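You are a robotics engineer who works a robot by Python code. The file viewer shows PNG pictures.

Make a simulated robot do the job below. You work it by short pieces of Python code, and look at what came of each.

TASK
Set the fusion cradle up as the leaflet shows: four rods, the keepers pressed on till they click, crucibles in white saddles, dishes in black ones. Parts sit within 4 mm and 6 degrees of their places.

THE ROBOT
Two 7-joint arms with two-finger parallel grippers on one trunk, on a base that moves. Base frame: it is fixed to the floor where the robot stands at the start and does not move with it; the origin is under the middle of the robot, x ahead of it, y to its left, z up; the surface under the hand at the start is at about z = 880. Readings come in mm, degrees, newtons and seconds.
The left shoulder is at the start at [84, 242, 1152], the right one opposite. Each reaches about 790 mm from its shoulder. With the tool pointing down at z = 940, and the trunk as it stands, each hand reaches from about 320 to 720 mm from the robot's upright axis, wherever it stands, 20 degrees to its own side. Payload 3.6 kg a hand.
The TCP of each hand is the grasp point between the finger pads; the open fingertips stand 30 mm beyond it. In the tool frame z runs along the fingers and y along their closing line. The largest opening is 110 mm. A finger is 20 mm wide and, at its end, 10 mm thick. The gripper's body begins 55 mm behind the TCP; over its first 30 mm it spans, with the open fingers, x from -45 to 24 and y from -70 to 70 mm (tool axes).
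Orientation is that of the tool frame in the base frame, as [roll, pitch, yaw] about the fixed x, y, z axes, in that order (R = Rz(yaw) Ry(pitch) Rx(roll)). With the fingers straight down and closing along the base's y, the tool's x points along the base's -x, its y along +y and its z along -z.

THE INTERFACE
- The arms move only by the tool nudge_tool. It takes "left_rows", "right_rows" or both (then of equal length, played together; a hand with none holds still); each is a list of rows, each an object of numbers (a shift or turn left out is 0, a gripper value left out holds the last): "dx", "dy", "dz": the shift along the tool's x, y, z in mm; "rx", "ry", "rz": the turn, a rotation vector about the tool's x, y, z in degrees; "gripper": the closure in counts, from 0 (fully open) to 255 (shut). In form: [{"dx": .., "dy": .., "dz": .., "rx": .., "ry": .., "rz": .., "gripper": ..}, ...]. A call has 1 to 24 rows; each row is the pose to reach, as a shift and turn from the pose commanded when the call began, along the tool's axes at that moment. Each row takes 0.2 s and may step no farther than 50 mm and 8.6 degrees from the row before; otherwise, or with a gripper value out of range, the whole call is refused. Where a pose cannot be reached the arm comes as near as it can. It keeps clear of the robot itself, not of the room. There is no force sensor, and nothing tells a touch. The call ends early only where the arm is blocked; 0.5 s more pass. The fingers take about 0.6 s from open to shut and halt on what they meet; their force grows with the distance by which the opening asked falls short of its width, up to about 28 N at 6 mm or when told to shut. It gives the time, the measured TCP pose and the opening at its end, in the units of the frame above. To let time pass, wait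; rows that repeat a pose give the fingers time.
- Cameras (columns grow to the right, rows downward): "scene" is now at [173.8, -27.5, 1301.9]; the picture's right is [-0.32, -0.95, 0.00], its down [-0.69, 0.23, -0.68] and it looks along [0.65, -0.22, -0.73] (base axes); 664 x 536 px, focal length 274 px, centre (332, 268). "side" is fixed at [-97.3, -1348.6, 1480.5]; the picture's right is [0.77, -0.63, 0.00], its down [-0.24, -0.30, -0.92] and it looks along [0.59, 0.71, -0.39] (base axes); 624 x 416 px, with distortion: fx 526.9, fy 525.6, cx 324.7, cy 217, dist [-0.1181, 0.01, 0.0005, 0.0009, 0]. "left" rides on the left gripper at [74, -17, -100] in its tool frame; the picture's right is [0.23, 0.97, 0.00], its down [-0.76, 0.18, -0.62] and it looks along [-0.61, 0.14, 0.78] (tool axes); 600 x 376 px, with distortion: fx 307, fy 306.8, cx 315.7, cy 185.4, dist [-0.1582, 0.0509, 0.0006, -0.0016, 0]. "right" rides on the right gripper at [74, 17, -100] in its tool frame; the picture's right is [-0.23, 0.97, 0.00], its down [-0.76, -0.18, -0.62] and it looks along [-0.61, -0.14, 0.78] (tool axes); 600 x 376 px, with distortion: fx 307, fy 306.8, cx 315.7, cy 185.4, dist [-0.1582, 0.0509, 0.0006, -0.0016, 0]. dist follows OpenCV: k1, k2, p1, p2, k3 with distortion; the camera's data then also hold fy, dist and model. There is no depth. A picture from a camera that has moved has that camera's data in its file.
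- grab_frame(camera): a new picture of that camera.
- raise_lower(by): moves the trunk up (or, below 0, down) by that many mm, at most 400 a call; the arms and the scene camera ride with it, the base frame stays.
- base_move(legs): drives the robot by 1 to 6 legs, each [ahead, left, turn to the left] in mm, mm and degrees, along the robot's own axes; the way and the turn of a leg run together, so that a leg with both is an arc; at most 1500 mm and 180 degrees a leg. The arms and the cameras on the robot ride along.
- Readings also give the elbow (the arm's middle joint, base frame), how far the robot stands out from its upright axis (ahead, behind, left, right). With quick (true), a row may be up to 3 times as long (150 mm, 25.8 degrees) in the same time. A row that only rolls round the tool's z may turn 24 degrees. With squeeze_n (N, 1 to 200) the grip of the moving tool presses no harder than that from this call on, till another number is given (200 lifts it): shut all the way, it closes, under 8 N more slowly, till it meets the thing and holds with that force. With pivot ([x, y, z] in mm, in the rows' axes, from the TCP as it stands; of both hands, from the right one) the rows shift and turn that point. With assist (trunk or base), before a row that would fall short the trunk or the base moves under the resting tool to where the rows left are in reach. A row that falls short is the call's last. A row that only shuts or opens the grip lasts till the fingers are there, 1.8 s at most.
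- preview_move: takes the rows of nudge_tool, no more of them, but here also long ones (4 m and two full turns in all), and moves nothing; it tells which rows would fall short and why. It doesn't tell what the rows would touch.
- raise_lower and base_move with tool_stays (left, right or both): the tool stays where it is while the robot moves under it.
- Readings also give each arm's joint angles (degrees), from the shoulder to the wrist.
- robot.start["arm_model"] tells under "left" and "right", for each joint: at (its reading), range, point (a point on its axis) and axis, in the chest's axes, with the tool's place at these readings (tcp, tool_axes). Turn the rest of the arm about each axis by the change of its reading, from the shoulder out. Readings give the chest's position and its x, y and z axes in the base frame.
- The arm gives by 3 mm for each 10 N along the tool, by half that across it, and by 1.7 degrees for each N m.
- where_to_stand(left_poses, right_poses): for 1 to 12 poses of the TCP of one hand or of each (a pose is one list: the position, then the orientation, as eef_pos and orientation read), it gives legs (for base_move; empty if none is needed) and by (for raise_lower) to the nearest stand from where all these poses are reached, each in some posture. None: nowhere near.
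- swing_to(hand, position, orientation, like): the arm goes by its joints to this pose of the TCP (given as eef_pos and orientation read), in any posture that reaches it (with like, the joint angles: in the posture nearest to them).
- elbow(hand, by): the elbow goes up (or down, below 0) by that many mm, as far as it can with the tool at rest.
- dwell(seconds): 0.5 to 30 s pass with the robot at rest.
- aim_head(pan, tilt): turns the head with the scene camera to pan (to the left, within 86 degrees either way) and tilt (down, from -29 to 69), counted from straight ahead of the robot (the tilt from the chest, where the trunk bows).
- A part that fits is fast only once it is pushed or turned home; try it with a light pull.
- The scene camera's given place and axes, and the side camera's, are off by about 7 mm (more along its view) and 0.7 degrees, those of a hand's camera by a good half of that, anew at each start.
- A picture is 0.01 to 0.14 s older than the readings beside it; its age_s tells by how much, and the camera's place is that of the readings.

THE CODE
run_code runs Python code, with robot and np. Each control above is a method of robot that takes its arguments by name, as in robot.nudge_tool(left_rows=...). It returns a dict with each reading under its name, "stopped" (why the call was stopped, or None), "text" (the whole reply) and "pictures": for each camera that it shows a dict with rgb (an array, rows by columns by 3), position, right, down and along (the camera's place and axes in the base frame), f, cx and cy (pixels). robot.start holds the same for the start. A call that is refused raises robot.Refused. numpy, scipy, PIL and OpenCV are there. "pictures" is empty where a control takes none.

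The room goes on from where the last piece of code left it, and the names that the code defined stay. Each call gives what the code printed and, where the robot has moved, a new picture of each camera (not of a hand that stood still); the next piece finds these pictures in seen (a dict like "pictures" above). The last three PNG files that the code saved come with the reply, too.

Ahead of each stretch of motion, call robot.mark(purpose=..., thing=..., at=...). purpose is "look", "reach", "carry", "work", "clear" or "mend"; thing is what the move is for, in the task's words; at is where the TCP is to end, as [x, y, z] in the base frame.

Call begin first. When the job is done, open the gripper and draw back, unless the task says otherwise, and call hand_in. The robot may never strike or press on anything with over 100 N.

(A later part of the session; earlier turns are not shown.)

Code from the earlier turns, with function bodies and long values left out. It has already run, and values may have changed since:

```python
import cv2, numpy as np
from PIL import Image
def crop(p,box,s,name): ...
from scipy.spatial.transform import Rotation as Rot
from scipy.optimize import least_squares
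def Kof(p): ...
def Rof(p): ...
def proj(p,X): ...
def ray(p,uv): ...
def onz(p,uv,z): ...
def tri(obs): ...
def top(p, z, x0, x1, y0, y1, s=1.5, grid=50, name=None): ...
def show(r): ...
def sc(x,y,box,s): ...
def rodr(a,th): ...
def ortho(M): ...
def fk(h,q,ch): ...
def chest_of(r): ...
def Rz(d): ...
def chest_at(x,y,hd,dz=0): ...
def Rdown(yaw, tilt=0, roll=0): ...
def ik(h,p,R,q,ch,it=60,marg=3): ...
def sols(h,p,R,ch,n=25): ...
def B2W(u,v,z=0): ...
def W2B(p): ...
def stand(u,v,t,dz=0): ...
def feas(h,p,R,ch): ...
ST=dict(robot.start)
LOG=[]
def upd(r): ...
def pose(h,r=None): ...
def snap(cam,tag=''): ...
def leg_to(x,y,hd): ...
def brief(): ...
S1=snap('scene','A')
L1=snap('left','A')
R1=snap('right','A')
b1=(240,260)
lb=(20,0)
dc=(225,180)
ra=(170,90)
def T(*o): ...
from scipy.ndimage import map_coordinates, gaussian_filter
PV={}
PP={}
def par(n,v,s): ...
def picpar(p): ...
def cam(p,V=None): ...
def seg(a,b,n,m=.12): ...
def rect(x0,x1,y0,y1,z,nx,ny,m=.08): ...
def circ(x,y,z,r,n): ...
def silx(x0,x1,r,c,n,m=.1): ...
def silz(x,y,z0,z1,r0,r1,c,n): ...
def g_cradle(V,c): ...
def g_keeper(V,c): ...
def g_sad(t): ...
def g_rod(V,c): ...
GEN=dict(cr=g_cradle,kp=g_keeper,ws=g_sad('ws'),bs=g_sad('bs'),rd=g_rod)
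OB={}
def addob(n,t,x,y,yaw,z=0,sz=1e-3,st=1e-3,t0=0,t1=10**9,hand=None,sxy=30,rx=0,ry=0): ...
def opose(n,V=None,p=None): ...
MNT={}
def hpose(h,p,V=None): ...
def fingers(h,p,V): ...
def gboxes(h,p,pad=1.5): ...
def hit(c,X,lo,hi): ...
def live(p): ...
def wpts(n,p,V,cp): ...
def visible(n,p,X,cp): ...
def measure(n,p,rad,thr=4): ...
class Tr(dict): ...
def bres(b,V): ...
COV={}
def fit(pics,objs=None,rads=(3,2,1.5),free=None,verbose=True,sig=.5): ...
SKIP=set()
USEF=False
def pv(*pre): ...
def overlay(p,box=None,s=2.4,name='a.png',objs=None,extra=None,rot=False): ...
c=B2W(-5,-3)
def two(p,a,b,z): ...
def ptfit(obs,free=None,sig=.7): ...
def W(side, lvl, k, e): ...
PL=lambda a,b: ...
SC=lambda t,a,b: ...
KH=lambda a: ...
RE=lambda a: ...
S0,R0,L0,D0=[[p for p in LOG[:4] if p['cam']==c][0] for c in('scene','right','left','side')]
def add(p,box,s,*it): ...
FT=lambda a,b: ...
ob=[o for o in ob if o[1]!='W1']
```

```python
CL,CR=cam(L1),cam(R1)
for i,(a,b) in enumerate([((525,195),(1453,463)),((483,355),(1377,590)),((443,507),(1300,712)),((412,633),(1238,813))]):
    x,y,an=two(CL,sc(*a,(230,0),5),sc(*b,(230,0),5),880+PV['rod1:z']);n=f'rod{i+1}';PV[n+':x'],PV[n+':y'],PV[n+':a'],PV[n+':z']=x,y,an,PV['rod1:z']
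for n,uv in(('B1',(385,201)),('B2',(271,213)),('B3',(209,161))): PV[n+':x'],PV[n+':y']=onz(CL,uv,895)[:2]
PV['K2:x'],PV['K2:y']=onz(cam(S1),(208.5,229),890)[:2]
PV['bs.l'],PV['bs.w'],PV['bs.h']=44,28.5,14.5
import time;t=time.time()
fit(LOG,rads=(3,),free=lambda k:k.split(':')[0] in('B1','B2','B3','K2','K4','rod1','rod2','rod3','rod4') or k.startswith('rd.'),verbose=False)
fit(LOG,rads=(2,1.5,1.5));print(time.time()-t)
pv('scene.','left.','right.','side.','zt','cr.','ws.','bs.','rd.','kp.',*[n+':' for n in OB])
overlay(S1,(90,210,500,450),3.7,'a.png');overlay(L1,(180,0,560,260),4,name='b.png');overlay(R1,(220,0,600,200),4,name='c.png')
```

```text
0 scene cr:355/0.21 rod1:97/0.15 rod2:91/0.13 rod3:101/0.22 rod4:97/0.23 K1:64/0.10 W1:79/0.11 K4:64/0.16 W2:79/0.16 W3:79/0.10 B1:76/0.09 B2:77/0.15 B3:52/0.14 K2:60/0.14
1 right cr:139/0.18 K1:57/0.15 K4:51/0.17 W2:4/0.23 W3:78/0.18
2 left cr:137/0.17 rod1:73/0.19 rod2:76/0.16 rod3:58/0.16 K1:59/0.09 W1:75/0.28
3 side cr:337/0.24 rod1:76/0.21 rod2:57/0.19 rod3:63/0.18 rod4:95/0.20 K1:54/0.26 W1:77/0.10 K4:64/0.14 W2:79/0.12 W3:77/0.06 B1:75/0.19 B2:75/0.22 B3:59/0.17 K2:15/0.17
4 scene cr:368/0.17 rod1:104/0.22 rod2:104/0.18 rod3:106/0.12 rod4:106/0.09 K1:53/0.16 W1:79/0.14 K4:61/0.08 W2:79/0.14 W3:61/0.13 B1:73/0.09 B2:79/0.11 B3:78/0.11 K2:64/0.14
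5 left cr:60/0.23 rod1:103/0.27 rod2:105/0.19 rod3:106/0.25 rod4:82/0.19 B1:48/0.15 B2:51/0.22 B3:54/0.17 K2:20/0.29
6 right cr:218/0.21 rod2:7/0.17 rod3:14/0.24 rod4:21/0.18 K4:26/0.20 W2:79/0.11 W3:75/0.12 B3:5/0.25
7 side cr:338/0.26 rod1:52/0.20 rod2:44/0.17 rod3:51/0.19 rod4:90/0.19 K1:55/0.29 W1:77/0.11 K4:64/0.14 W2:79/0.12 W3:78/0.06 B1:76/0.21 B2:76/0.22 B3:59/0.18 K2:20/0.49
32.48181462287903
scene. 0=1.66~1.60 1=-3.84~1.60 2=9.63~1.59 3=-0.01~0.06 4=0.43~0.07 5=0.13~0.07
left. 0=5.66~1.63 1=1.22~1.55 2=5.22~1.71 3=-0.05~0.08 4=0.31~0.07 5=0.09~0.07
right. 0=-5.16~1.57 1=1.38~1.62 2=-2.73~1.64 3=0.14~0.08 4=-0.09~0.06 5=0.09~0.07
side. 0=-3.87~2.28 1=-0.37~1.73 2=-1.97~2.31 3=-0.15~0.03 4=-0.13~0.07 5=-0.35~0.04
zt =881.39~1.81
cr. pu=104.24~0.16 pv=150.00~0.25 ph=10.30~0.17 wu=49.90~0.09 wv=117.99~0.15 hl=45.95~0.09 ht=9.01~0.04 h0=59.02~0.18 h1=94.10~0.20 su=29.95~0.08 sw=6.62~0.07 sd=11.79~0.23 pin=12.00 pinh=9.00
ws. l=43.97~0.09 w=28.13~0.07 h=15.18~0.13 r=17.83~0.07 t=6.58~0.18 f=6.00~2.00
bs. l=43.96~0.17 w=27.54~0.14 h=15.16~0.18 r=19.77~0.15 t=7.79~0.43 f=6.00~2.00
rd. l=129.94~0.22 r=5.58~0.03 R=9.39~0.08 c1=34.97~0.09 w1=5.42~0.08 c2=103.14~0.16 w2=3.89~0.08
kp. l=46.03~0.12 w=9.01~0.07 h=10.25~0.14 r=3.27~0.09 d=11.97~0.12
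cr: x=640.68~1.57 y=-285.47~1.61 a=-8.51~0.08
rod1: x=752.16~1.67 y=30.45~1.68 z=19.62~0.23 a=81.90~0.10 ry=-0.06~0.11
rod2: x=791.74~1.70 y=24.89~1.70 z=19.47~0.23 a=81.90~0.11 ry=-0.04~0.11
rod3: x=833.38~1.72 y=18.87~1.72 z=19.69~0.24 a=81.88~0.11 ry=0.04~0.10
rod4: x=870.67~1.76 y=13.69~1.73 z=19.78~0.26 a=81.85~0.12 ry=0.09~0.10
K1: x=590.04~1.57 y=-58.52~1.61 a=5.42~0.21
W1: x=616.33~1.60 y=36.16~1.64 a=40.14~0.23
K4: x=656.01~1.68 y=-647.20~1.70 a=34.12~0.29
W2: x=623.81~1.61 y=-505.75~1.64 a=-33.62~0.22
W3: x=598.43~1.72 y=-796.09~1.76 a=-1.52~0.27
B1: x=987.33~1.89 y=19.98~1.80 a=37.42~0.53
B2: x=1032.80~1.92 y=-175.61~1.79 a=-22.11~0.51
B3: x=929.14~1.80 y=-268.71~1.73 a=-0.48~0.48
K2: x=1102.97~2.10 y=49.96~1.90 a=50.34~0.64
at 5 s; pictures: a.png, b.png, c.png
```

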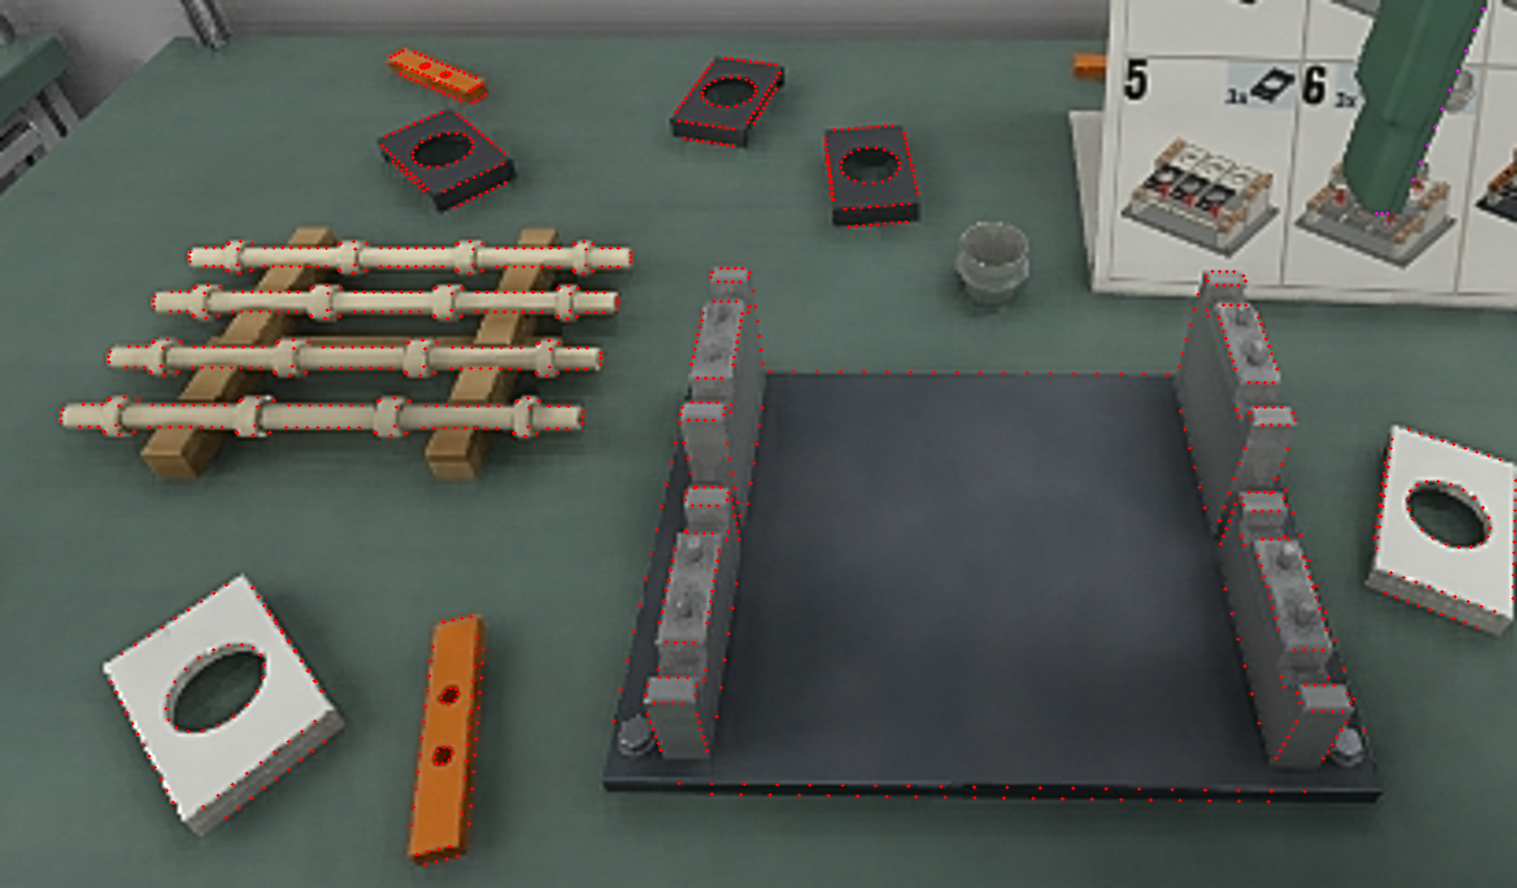

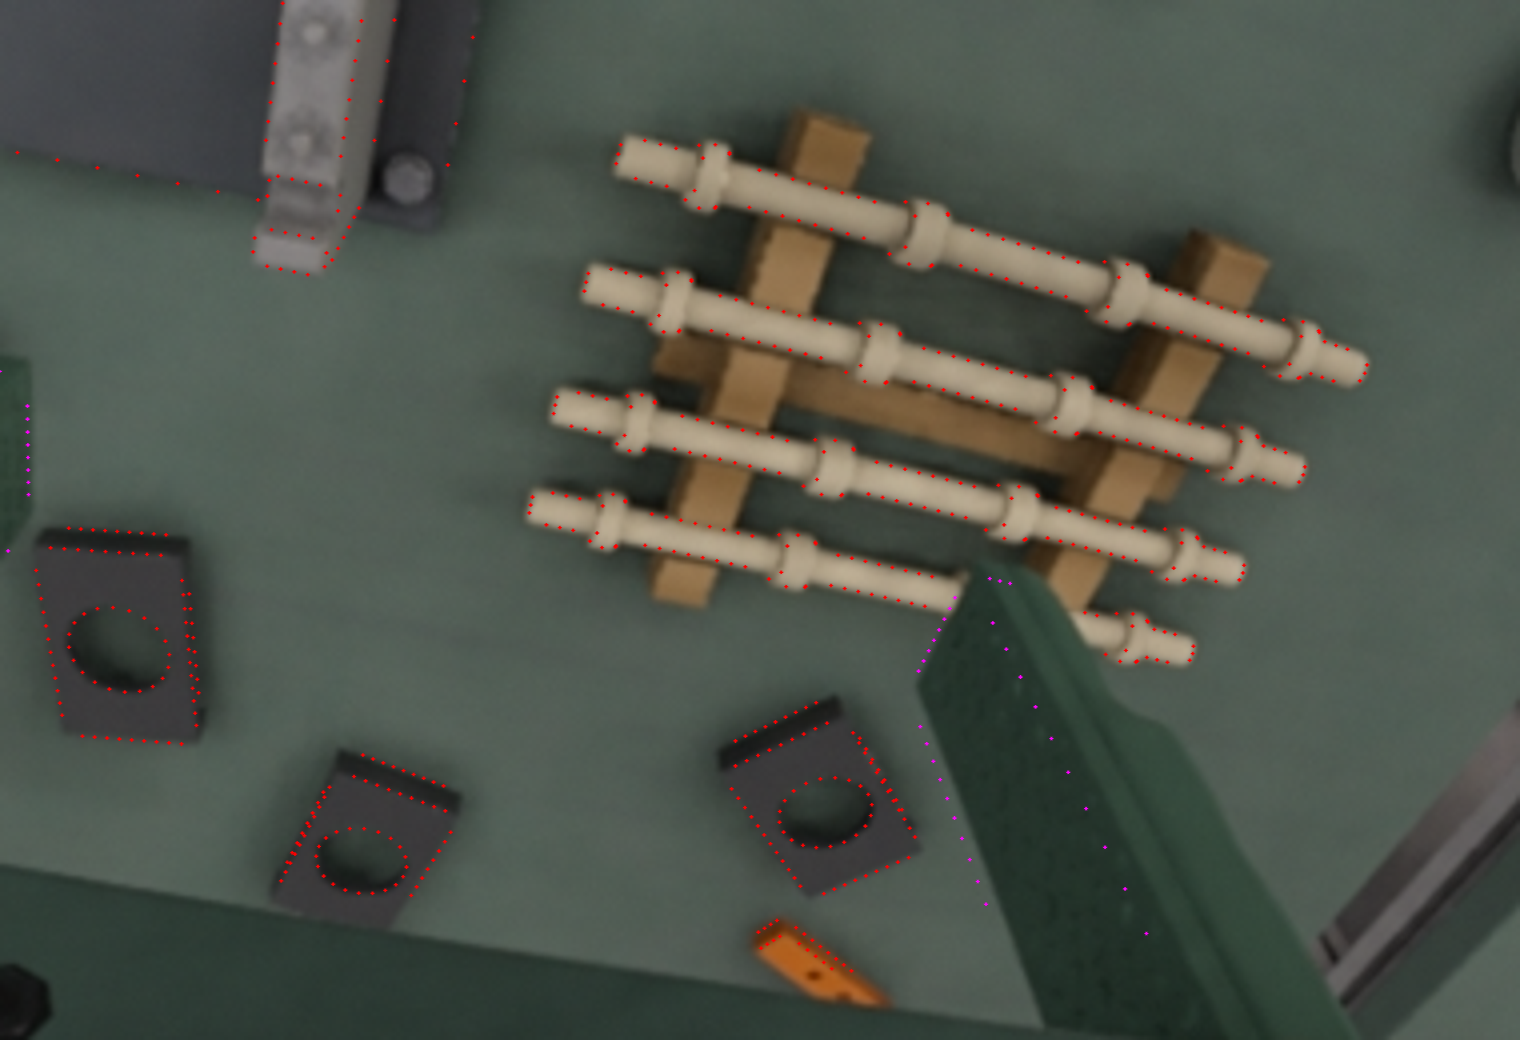

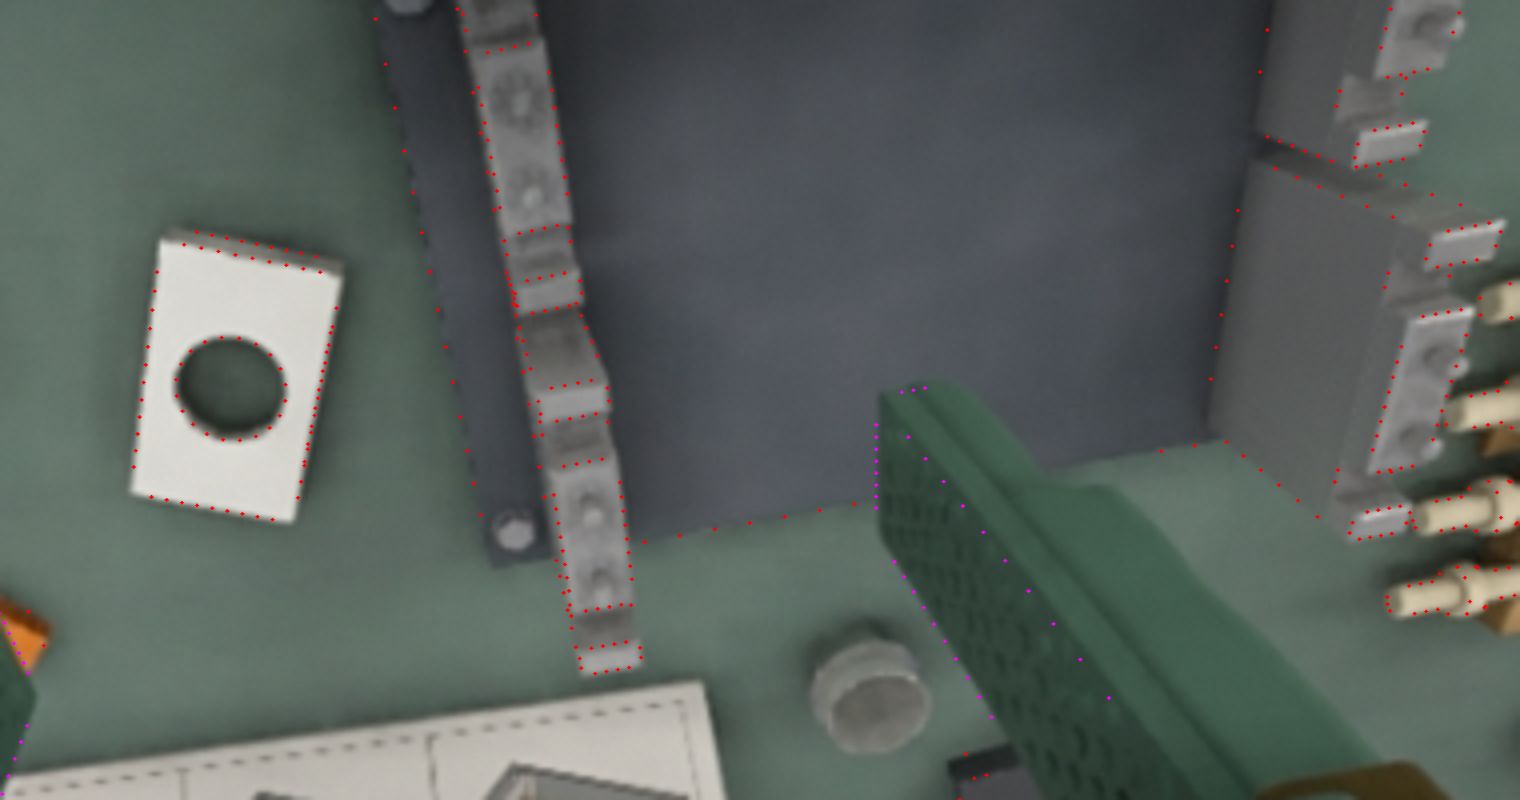

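```python
from scipy.spatial.transform import Slerp
GR={'left':0,'right':0}
def cnt(w): return float(np.clip(255*(1-w/110),0,255))
def shot(tag='',cams=('scene','left','right')):
    g={c:snap(c,tag) for c in cams}
    for p in g.values(): p['hp']=g;picpar(p)
    global LAST;LAST=g;return g
LAST=L1['hp']
def here(h): return hpose(h,LAST[h])
def wp(p,R=None,w=None,v=42,r=40,om=7.5): return dict(p=np.array(p,float),R=R,w=w,v=v,r=r,om=om)
def plan(h,wps,start=None,acc=14):
    # smooth path through waypoints; v, om: mm and degrees a row on the way to that point; r: corner radius there
    p0,R0=start or here(h);Ps=[p0];Rs=[R0];Gs=[GR[h]]
    for w in wps: Ps.append(w['p']);Rs.append(Rs[-1] if w['R'] is None else w['R']);Gs.append(Gs[-1] if w['w'] is None else cnt(w['w']))
    n=len(wps);Ls=[max(np.linalg.norm(Ps[i+1]-Ps[i]),1e-6) for i in range(n)];sl=Slerp(np.arange(n+1),Rot.from_matrix(Rs))
    ss=np.linspace(0,n,n*200+1);Ps=np.array(Ps);lin=lambda s:np.stack([np.interp(s,np.arange(n+1),Ps[:,k]) for k in range(3)],-1)
    X=lin(ss)
    for i in range(1,n):
        a=min(wps[i-1]['r']/Ls[i-1],.5 if i>1 else .8);b=min(wps[i-1]['r']/Ls[i],.5 if i<n-1 else .8)
        if a<=0: continue
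        m=(ss>=i-a)&(ss<=i+b);t=np.where(ss[m]<i,.5*(ss[m]-i+a)/a,.5+.5*(ss[m]-i)/b)[:,None]
        X[m]=(1-t)**2*lin(i-a)+2*t*(1-t)*Ps[i]+t*t*lin(i+b)
    RR=sl(ss);k=np.minimum((ss[:-1]+1e-9).astype(int),n-1);dp=np.linalg.norm(np.diff(X,axis=0),axis=1);da=np.degrees((RR[1:]*RR[:-1].inv()).magnitude())
    ds=np.maximum(np.maximum(dp,da*5.6),1e-4);vm=ds/np.maximum(np.maximum(dp/np.array([w['v'] for w in wps])[k],da/np.array([w['om'] for w in wps])[k]),1e-4/50)
    v=np.r_[4,np.minimum(vm[1:],vm[:-1]),2.];v[0]=min(v[0],vm[0]);v[-1]=min(v[-1],vm[-1])
    for i in range(len(ds)): v[i+1]=min(v[i+1],np.sqrt(v[i]**2+2*acc*ds[i]))
    for i in range(len(ds))[::-1]: v[i]=min(v[i],np.sqrt(v[i+1]**2+2*acc*ds[i]))
    t=np.r_[0,np.cumsum(2*ds/(v[1:]+v[:-1]))];N=max(1,int(np.ceil(t[-1])));s=np.interp(np.arange(1,N+1)*t[-1]/N,t,ss)
    return [(np.array([np.interp(x,ss,X[:,j]) for j in range(3)]),sl(x).as_matrix(),float(np.interp(x,np.arange(n+1),Gs))) for x in s],(p0,R0)
def rows_of(tr,base):
    p0,R0=base;o=[]
    for p,R,g in tr:
        d=R0.T@(p-p0);r=np.degrees(Rot.from_matrix(R0.T@R).as_rotvec())
        o.append(dict(dx=float(d[0]),dy=float(d[1]),dz=float(d[2]),rx=float(r[0]),ry=float(r[1]),rz=float(r[2]),gripper=int(round(g))))
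    return o
CMD={}
def run(pl,**kw):
    N=max(len(t) for t,b in pl.values());base={h:b for h,(t,b) in pl.items()};tr={h:t+[t[-1]]*(N-len(t)) for h,(t,b) in pl.items()}
    for i in range(0,N,24):
        r=upd(robot.nudge_tool(**{h+'_rows':rows_of(tr[h][i:i+24],base[h]) for h in tr},**kw))
        for h in tr: e=tr[h][i:i+24][-1];base[h]=e[:2];GR[h]=e[2];CMD[h]=e[:2]
        if r.get('stopped') or 'short' in r['text']: print(r['text']);raise RuntimeError('move ended early')
    return r
def prev(pl):
    kw={}
    N=min(24,max(len(t) for t,b in pl.values()))
    for h,(t,b) in pl.items():
        ii=np.round(np.linspace(0,len(t)-1,N)).astype(int);kw[h+'_rows']=rows_of([t[i] for i in ii],b)
    r=robot.preview_move(**kw);print('rows',{h:len(t) for h,(t,b) in pl.items()},'|',r['text']);return r
def yawof(R): return np.degrees(np.arctan2(-R[1,0],-R[0,0]))
def err(h,tgt=None):
    p,R=here(h);tp,tR=tgt or CMD[h];print(h,'at',p.round(1),'yaw %.2f'%yawof(R),'err',(p-tp).round(2),np.degrees(Rot.from_matrix(R@tR.T).as_rotvec()).round(2),'read-cam',(pose(h)[0]-p).round(1),'w',ST[h+'_width'],'q',np.round(ST[h+'_joint angles']).astype(int).tolist())
t,R=opose('rod1');ya=PV['rod1:a']-180
pl={'left':plan('left',[wp([t[0],t[1],1000],Rdown(ya),27)]),'right':plan('right',[wp([555,-525,1140],Rdown(-8.5),v=20)])}
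prev(pl)
```

```text
rows {'left': 15, 'right': 7} | every row is in reach
at 5 s; pictures: scene, side
```

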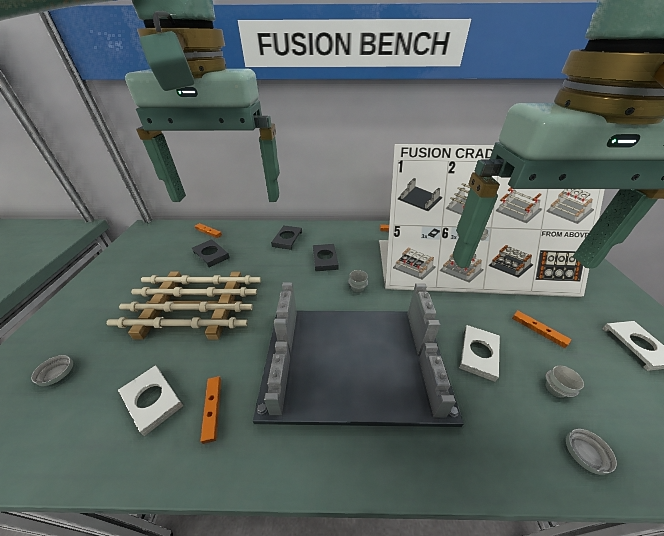

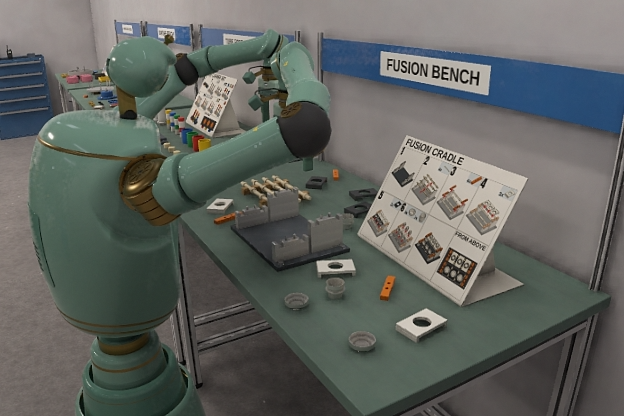

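```python
robot.mark(purpose='reach',thing='first rod',at=[float(t[0]),float(t[1]),1000])
r=run(pl);print(r['pictures'].keys());g=shot('rod1 hover');err('left');err('right');brief()
overlay(g['left'],name='a.png');overlay(g['right'],name='b.png');overlay(g['scene'],(40,150,500,450),3.2,name='c.png')
```

```text
dict_keys([])
left at [ 750.5   29.9 1000.1] yaw -97.87 err [-1.63 -0.52  0.09] [0.17 0.09 0.23] read-cam [ 0.8  1.3 -0.6] w 26.8 q [88, 51, -66, 98, 133, -134, 4]
right at [ 554.6 -523.3 1140.4] yaw -8.73 err [-0.38  1.72  0.43] [ 0.12  0.11 -0.23] read-cam [-0.1 -1.5 -1.7] w 110.1 q [135, 61, -97, 116, -112, 131, -170]
left [751.3, 31.2, 999.5] [-180.0, -0.1, 82.1] w 26.8 q [87.7, 50.8, -65.7, 97.5, 133.1, -133.5, 3.9] el [556.7, 236.3, 1117.8]
right [554.5, -524.8, 1138.7] [179.9, -0.1, 171.3] w 110.1 q [134.8, 61.0, -96.7, 115.5, -111.9, 130.8, -170.4] el [349.4, -712.4, 1251.7]
t 8.5 base [196.6, -185.3, -8.2] chest [258.6, -195.1, 1155.6]
at 8 s; pictures: scene, right, left, side, a.png, b.png, c.png
```

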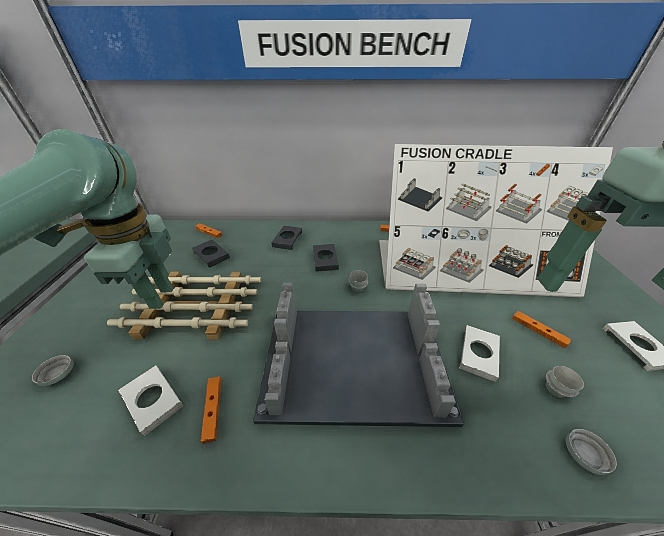

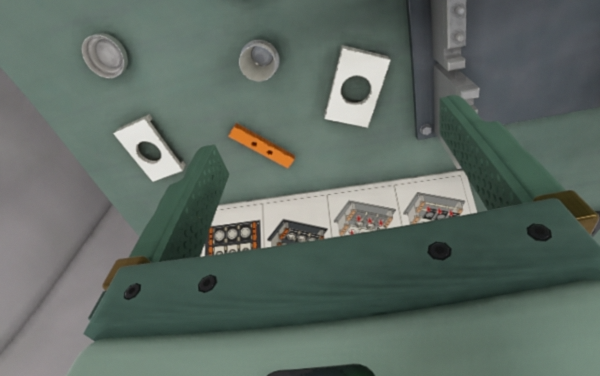

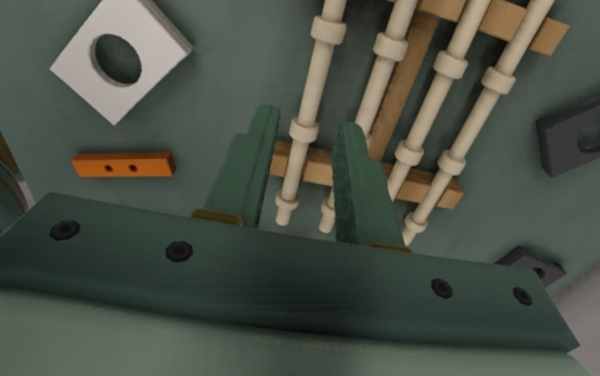

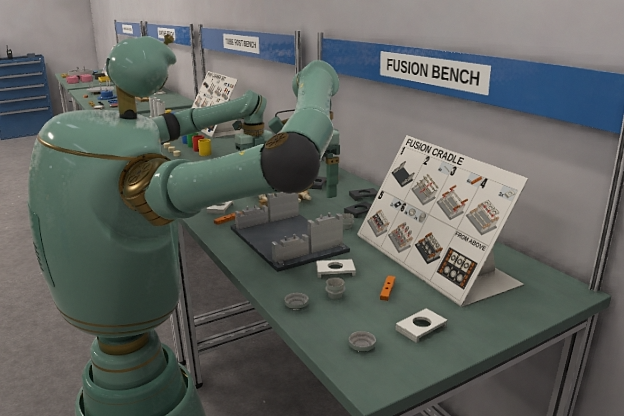

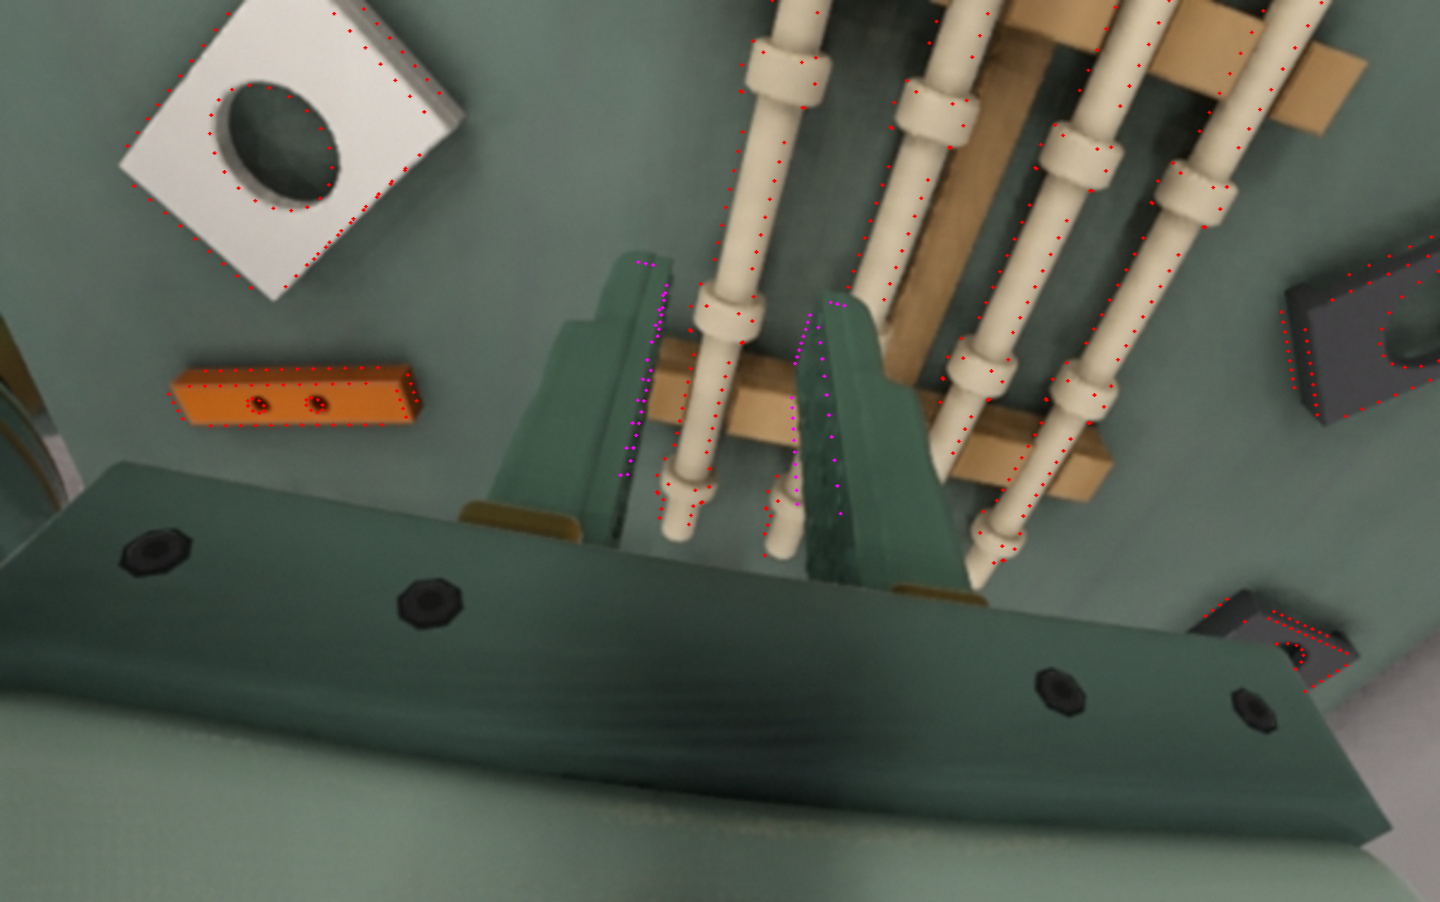

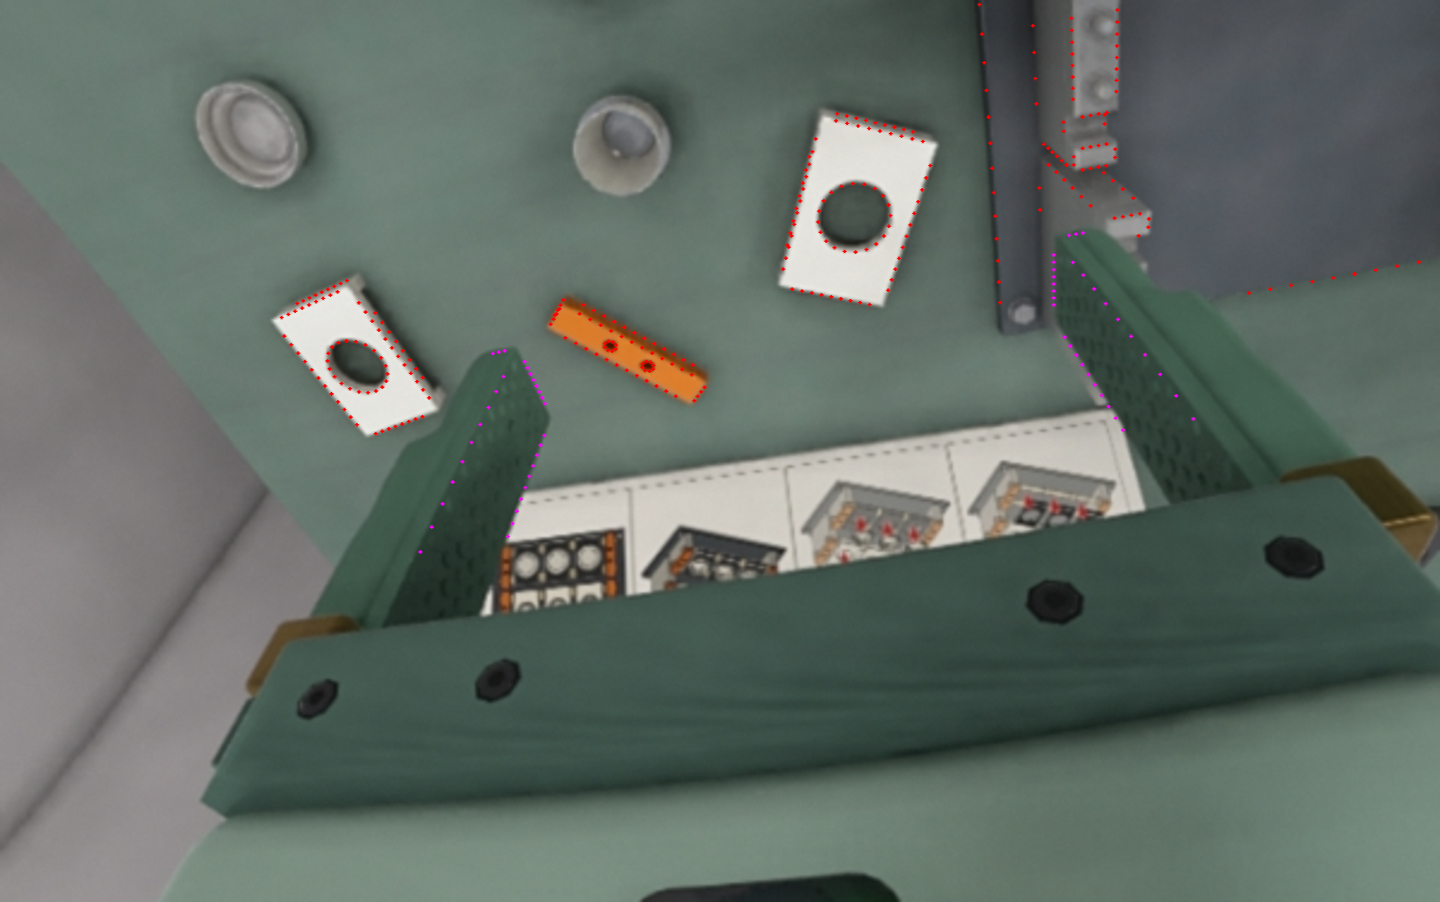

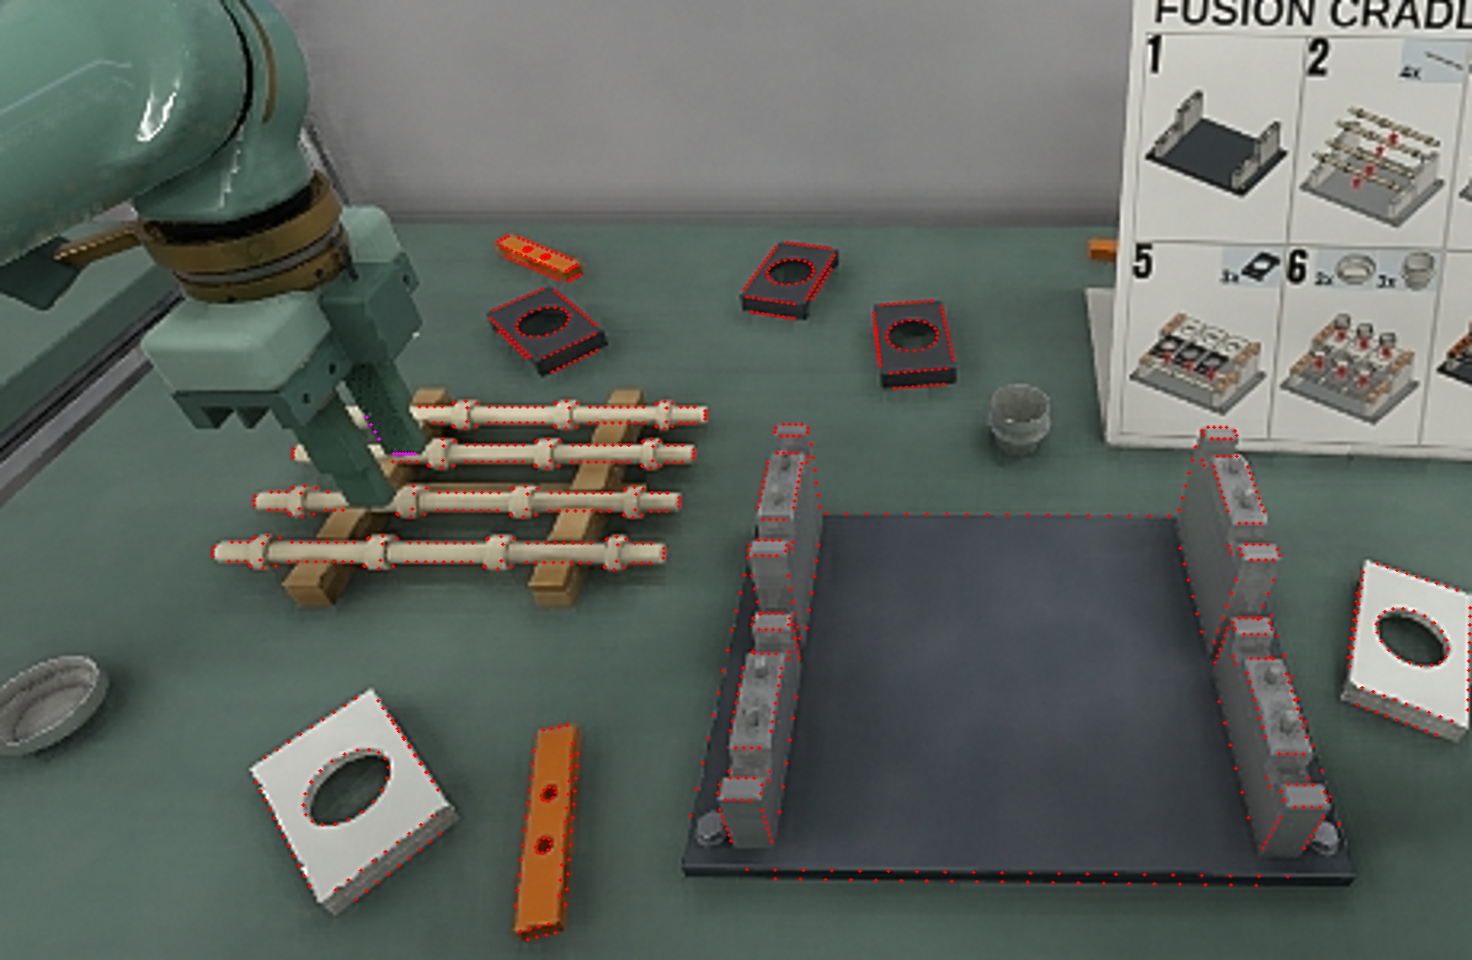

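```python
par('fg.s0',0,3);par('fg.s1',0,3);par('fg.sy',0,.5)
def fingers(h,p,V):
    w=p['hp'][h]['st'][h+'_width']/2+V['fg.y'];x0,x1,z=V['fg.x0'],V['fg.x1'],V['fg.z'];E=[];w2=w+V['fg.sy']
    for s in(1,-1): E+=[seg((x0,s*w,z),(x1,s*w,z),8,.15),seg((x0,s*w,z),(x0+V['fg.s0'],s*w2,-15),10),seg((x1,s*w,z),(x1+V['fg.s1'],s*w2,-40),10),seg((x1,s*(w+1),z),(x1,s*(w+7),z),3,.2)]
    return np.vstack(E)
fit([g['left']],rads=(5,3),free=lambda k:k.startswith('p%d.'%g['left']['id']),verbose=False)
use=[p for p in LOG if p['id']!=7]
fit(use,rads=(2.5,1.5),verbose=False)
pv('scene.','left.','right.','zt','cr:','rod1:')
USEF=True
fit(use,rads=(2.5,1.5))
pv('scene.','left.','right.','side.','eleft.','eright.','fg.','zt','cr.','ws.','bs.','rd.','kp.',*[n+':' for n in OB],*['p%d.'%p['id'] for p in use])
overlay(g['left'],(150,0,520,260),4,name='a.png');overlay(L1,(100,60,520,260),3.6,name='b.png');overlay(R1,(140,70,540,270),3.8,name='c.png')
```

```text
scene. 0=1.62~0.59 1=-4.61~1.28 2=10.28~1.16 3=-0.03~0.05 4=0.41~0.06 5=0.09~0.05
left. 0=5.02~0.39 1=2.18~1.08 2=5.63~1.29 3=-0.02~0.05 4=0.34~0.06 5=0.06~0.06
right. 0=-5.11~0.55 1=2.30~1.18 2=-1.97~1.34 3=0.14~0.07 4=-0.05~0.06 5=0.05~0.06
zt =881.73~1.68
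cr: x=641.65~0.44 y=-285.94~0.41 a=-8.55~0.06
rod1: x=753.71~0.38 y=29.89~0.38 z=19.10~0.16 a=81.84~0.08 ry=-0.07~0.08
0 scene cr:356/0.21 rod1:97/0.19 rod2:92/0.14 rod3:99/0.21 rod4:95/0.21 K1:64/0.09 W1:79/0.11 K4:64/0.16 W2:79/0.17 W3:79/0.11 B1:76/0.10 B2:77/0.17 B3:52/0.13 K2:60/0.14
1 right cr:143/0.17 K1:59/0.16 K4:51/0.16 W3:78/0.19 Fright:59/0.14
2 left cr:132/0.18 rod1:74/0.14 rod2:76/0.12 rod3:28/0.20 K1:56/0.07 W1:72/0.20 Fleft:58/0.12
3 side cr:338/0.26 rod1:76/0.22 rod2:56/0.20 rod3:63/0.20 rod4:95/0.20 K1:54/0.27 W1:77/0.12 K4:64/0.15 W2:79/0.12 W3:77/0.09 B1:76/0.19 B2:76/0.21 B3:59/0.21 K2:15/0.17
4 scene cr:368/0.17 rod1:105/0.23 rod2:104/0.19 rod3:106/0.14 rod4:106/0.13 K1:53/0.17 W1:79/0.13 K4:61/0.09 W2:79/0.11 W3:61/0.13 B1:73/0.08 B2:79/0.10 B3:78/0.10 K2:64/0.13
5 left cr:64/0.26 rod1:104/0.22 rod2:105/0.13 rod3:106/0.18 rod4:78/0.14 B1:50/0.20 B2:39/0.27 B3:53/0.18 K2:10/0.24 Fleft:51/0.07
6 right cr:223/0.24 rod2:7/0.10 rod3:14/0.18 rod4:21/0.10 K4:26/0.11 W2:79/0.10 W3:76/0.13 B3:7/0.22 Fright:60/0.14
8 scene cr:370/0.17 rod1:103/0.19 rod2:90/0.19 rod3:73/0.10 rod4:78/0.13 K1:58/0.18 W1:79/0.11 K4:61/0.11 W2:79/0.09 W3:61/0.12 B1:76/0.11 B2:79/0.12 B3:78/0.13 K2:64/0.12
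9 left rod1:67/0.23 rod2:39/0.35 rod3:49/0.28 rod4:69/0.24 K1:64/0.11 W1:72/0.15 B1:33/0.18 B2:26/0.13 Fleft:56/0.38
10 right cr:79/0.16 K4:64/0.11 W2:77/0.14 W3:70/0.11 Fright:58/0.13
scene. 0=1.57~0.48 1=-4.08~0.75 2=10.60~0.69 3=-0.03~0.05 4=0.39~0.05 5=0.07~0.05
left. 0=5.05~0.33 1=2.01~0.61 2=6.15~0.69 3=-0.03~0.05 4=0.36~0.05 5=0.02~0.04
right. 0=-5.25~0.42 1=1.46~0.71 2=-1.62~0.73 3=0.16~0.07 4=-0.05~0.05 5=0.00~0.04
side. 0=-4.60~1.45 1=0.74~1.12 2=-0.87~1.70 3=-0.18~0.03 4=-0.20~0.05 5=-0.38~0.04
eleft. 0=-0.58~0.46 1=0.26~0.30 2=-0.29~0.46
eright. 0=0.37~0.47 1=-0.14~0.39 2=0.38~0.46
fg. x0=-9.11~0.58 x1=10.42~0.54 z=29.87~0.65 y=0.55~0.18 s0=-0.08~0.55 s1=-0.22~0.40 sy=0.18~0.28
zt =881.08~0.90
cr. pu=104.18~0.13 pv=149.76~0.18 ph=10.13~0.16 wu=49.90~0.07 wv=117.95~0.11 hl=45.83~0.08 ht=9.01~0.03 h0=58.99~0.16 h1=94.08~0.17 su=29.95~0.07 sw=6.67~0.06 sd=11.78~0.23 pin=12.00 pinh=9.00
ws. l=43.98~0.07 w=28.07~0.04 h=15.08~0.12 r=17.94~0.05 t=6.67~0.16 f=6.00~2.00
bs. l=43.89~0.14 w=27.71~0.11 h=15.34~0.16 r=19.78~0.12 t=7.71~0.45 f=6.00~2.00
rd. l=129.89~0.17 r=5.73~0.03 R=9.49~0.06 c1=34.94~0.06 w1=5.48~0.05 c2=103.21~0.12 w2=3.87~0.07
kp. l=46.05~0.09 w=9.04~0.05 h=10.10~0.11 r=3.25~0.06 d=11.96~0.09
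cr: x=641.50~0.37 y=-286.00~0.34 a=-8.59~0.05
rod1: x=753.78~0.36 y=29.80~0.34 z=19.10~0.16 a=81.80~0.07 ry=-0.07~0.08
rod2: x=793.31~0.37 y=24.15~0.35 z=19.10~0.18 a=81.78~0.07 ry=-0.02~0.09
rod3: x=835.00~0.40 y=18.16~0.36 z=19.23~0.18 a=81.77~0.09 ry=0.04~0.10
rod4: x=872.36~0.43 y=12.94~0.37 z=19.27~0.19 a=81.73~0.09 ry=0.06~0.09
K1: x=591.28~0.35 y=-59.01~0.32 a=5.40~0.15
W1: x=617.63~0.34 y=35.56~0.34 a=40.05~0.13
K4: x=656.27~0.58 y=-647.70~0.58 a=33.80~0.23
W2: x=624.20~0.48 y=-506.18~0.46 a=-33.68~0.17
W3: x=598.26~0.66 y=-796.32~0.72 a=-1.70~0.23
B1: x=988.47~0.55 y=19.02~0.44 a=37.13~0.36
B2: x=1033.63~0.62 y=-176.84~0.44 a=-22.09~0.40
B3: x=929.85~0.54 y=-269.57~0.42 a=-0.52~0.41
K2: x=1104.66~0.77 y=48.93~0.57 a=50.49~0.52
p0. 0=-0.00~0.28 1=-0.11~0.28 2=0.12~0.26 3=-0.01~0.04 4=-0.00~0.04 5=-0.00~0.04
p1. 0=-0.08~0.30 1=0.27~0.31 2=0.02~0.28 3=0.06~0.05 4=0.00~0.04 5=0.02~0.04
p2. 0=0.35~0.31 1=-0.11~0.30 2=-0.08~0.28 3=-0.02~0.04 4=-0.05~0.04 5=-0.03~0.04
p3. 
p4. 0=0.07~0.25 1=0.13~0.26 2=0.03~0.22 3=0.00~0.04 4=-0.01~0.04 5=-0.01~0.04
p5. 0=-0.34~0.30 1=-0.09~0.29 2=0.16~0.26 3=-0.01~0.05 4=0.07~0.04 5=0.02~0.04
p6. 0=0.19~0.27 1=-0.12~0.28 2=-0.41~0.24 3=-0.05~0.04 4=0.01~0.04 5=-0.03~0.04
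p8. 0=-0.06~0.25 1=-0.03~0.26 2=-0.11~0.22 3=0.01~0.04 4=0.01~0.04 5=0.01~0.04
p9. 0=0.00~0.33 1=-0.01~0.31 2=-0.07~0.28 3=0.01~0.05 4=0.01~0.04 5=0.02~0.04
p10. 0=-0.09~0.30 1=0.03~0.29 2=0.34~0.25 3=0.01~0.05 4=-0.00~0.04 5=0.03~0.04
at 8 s; pictures: a.png, b.png, c.png
```

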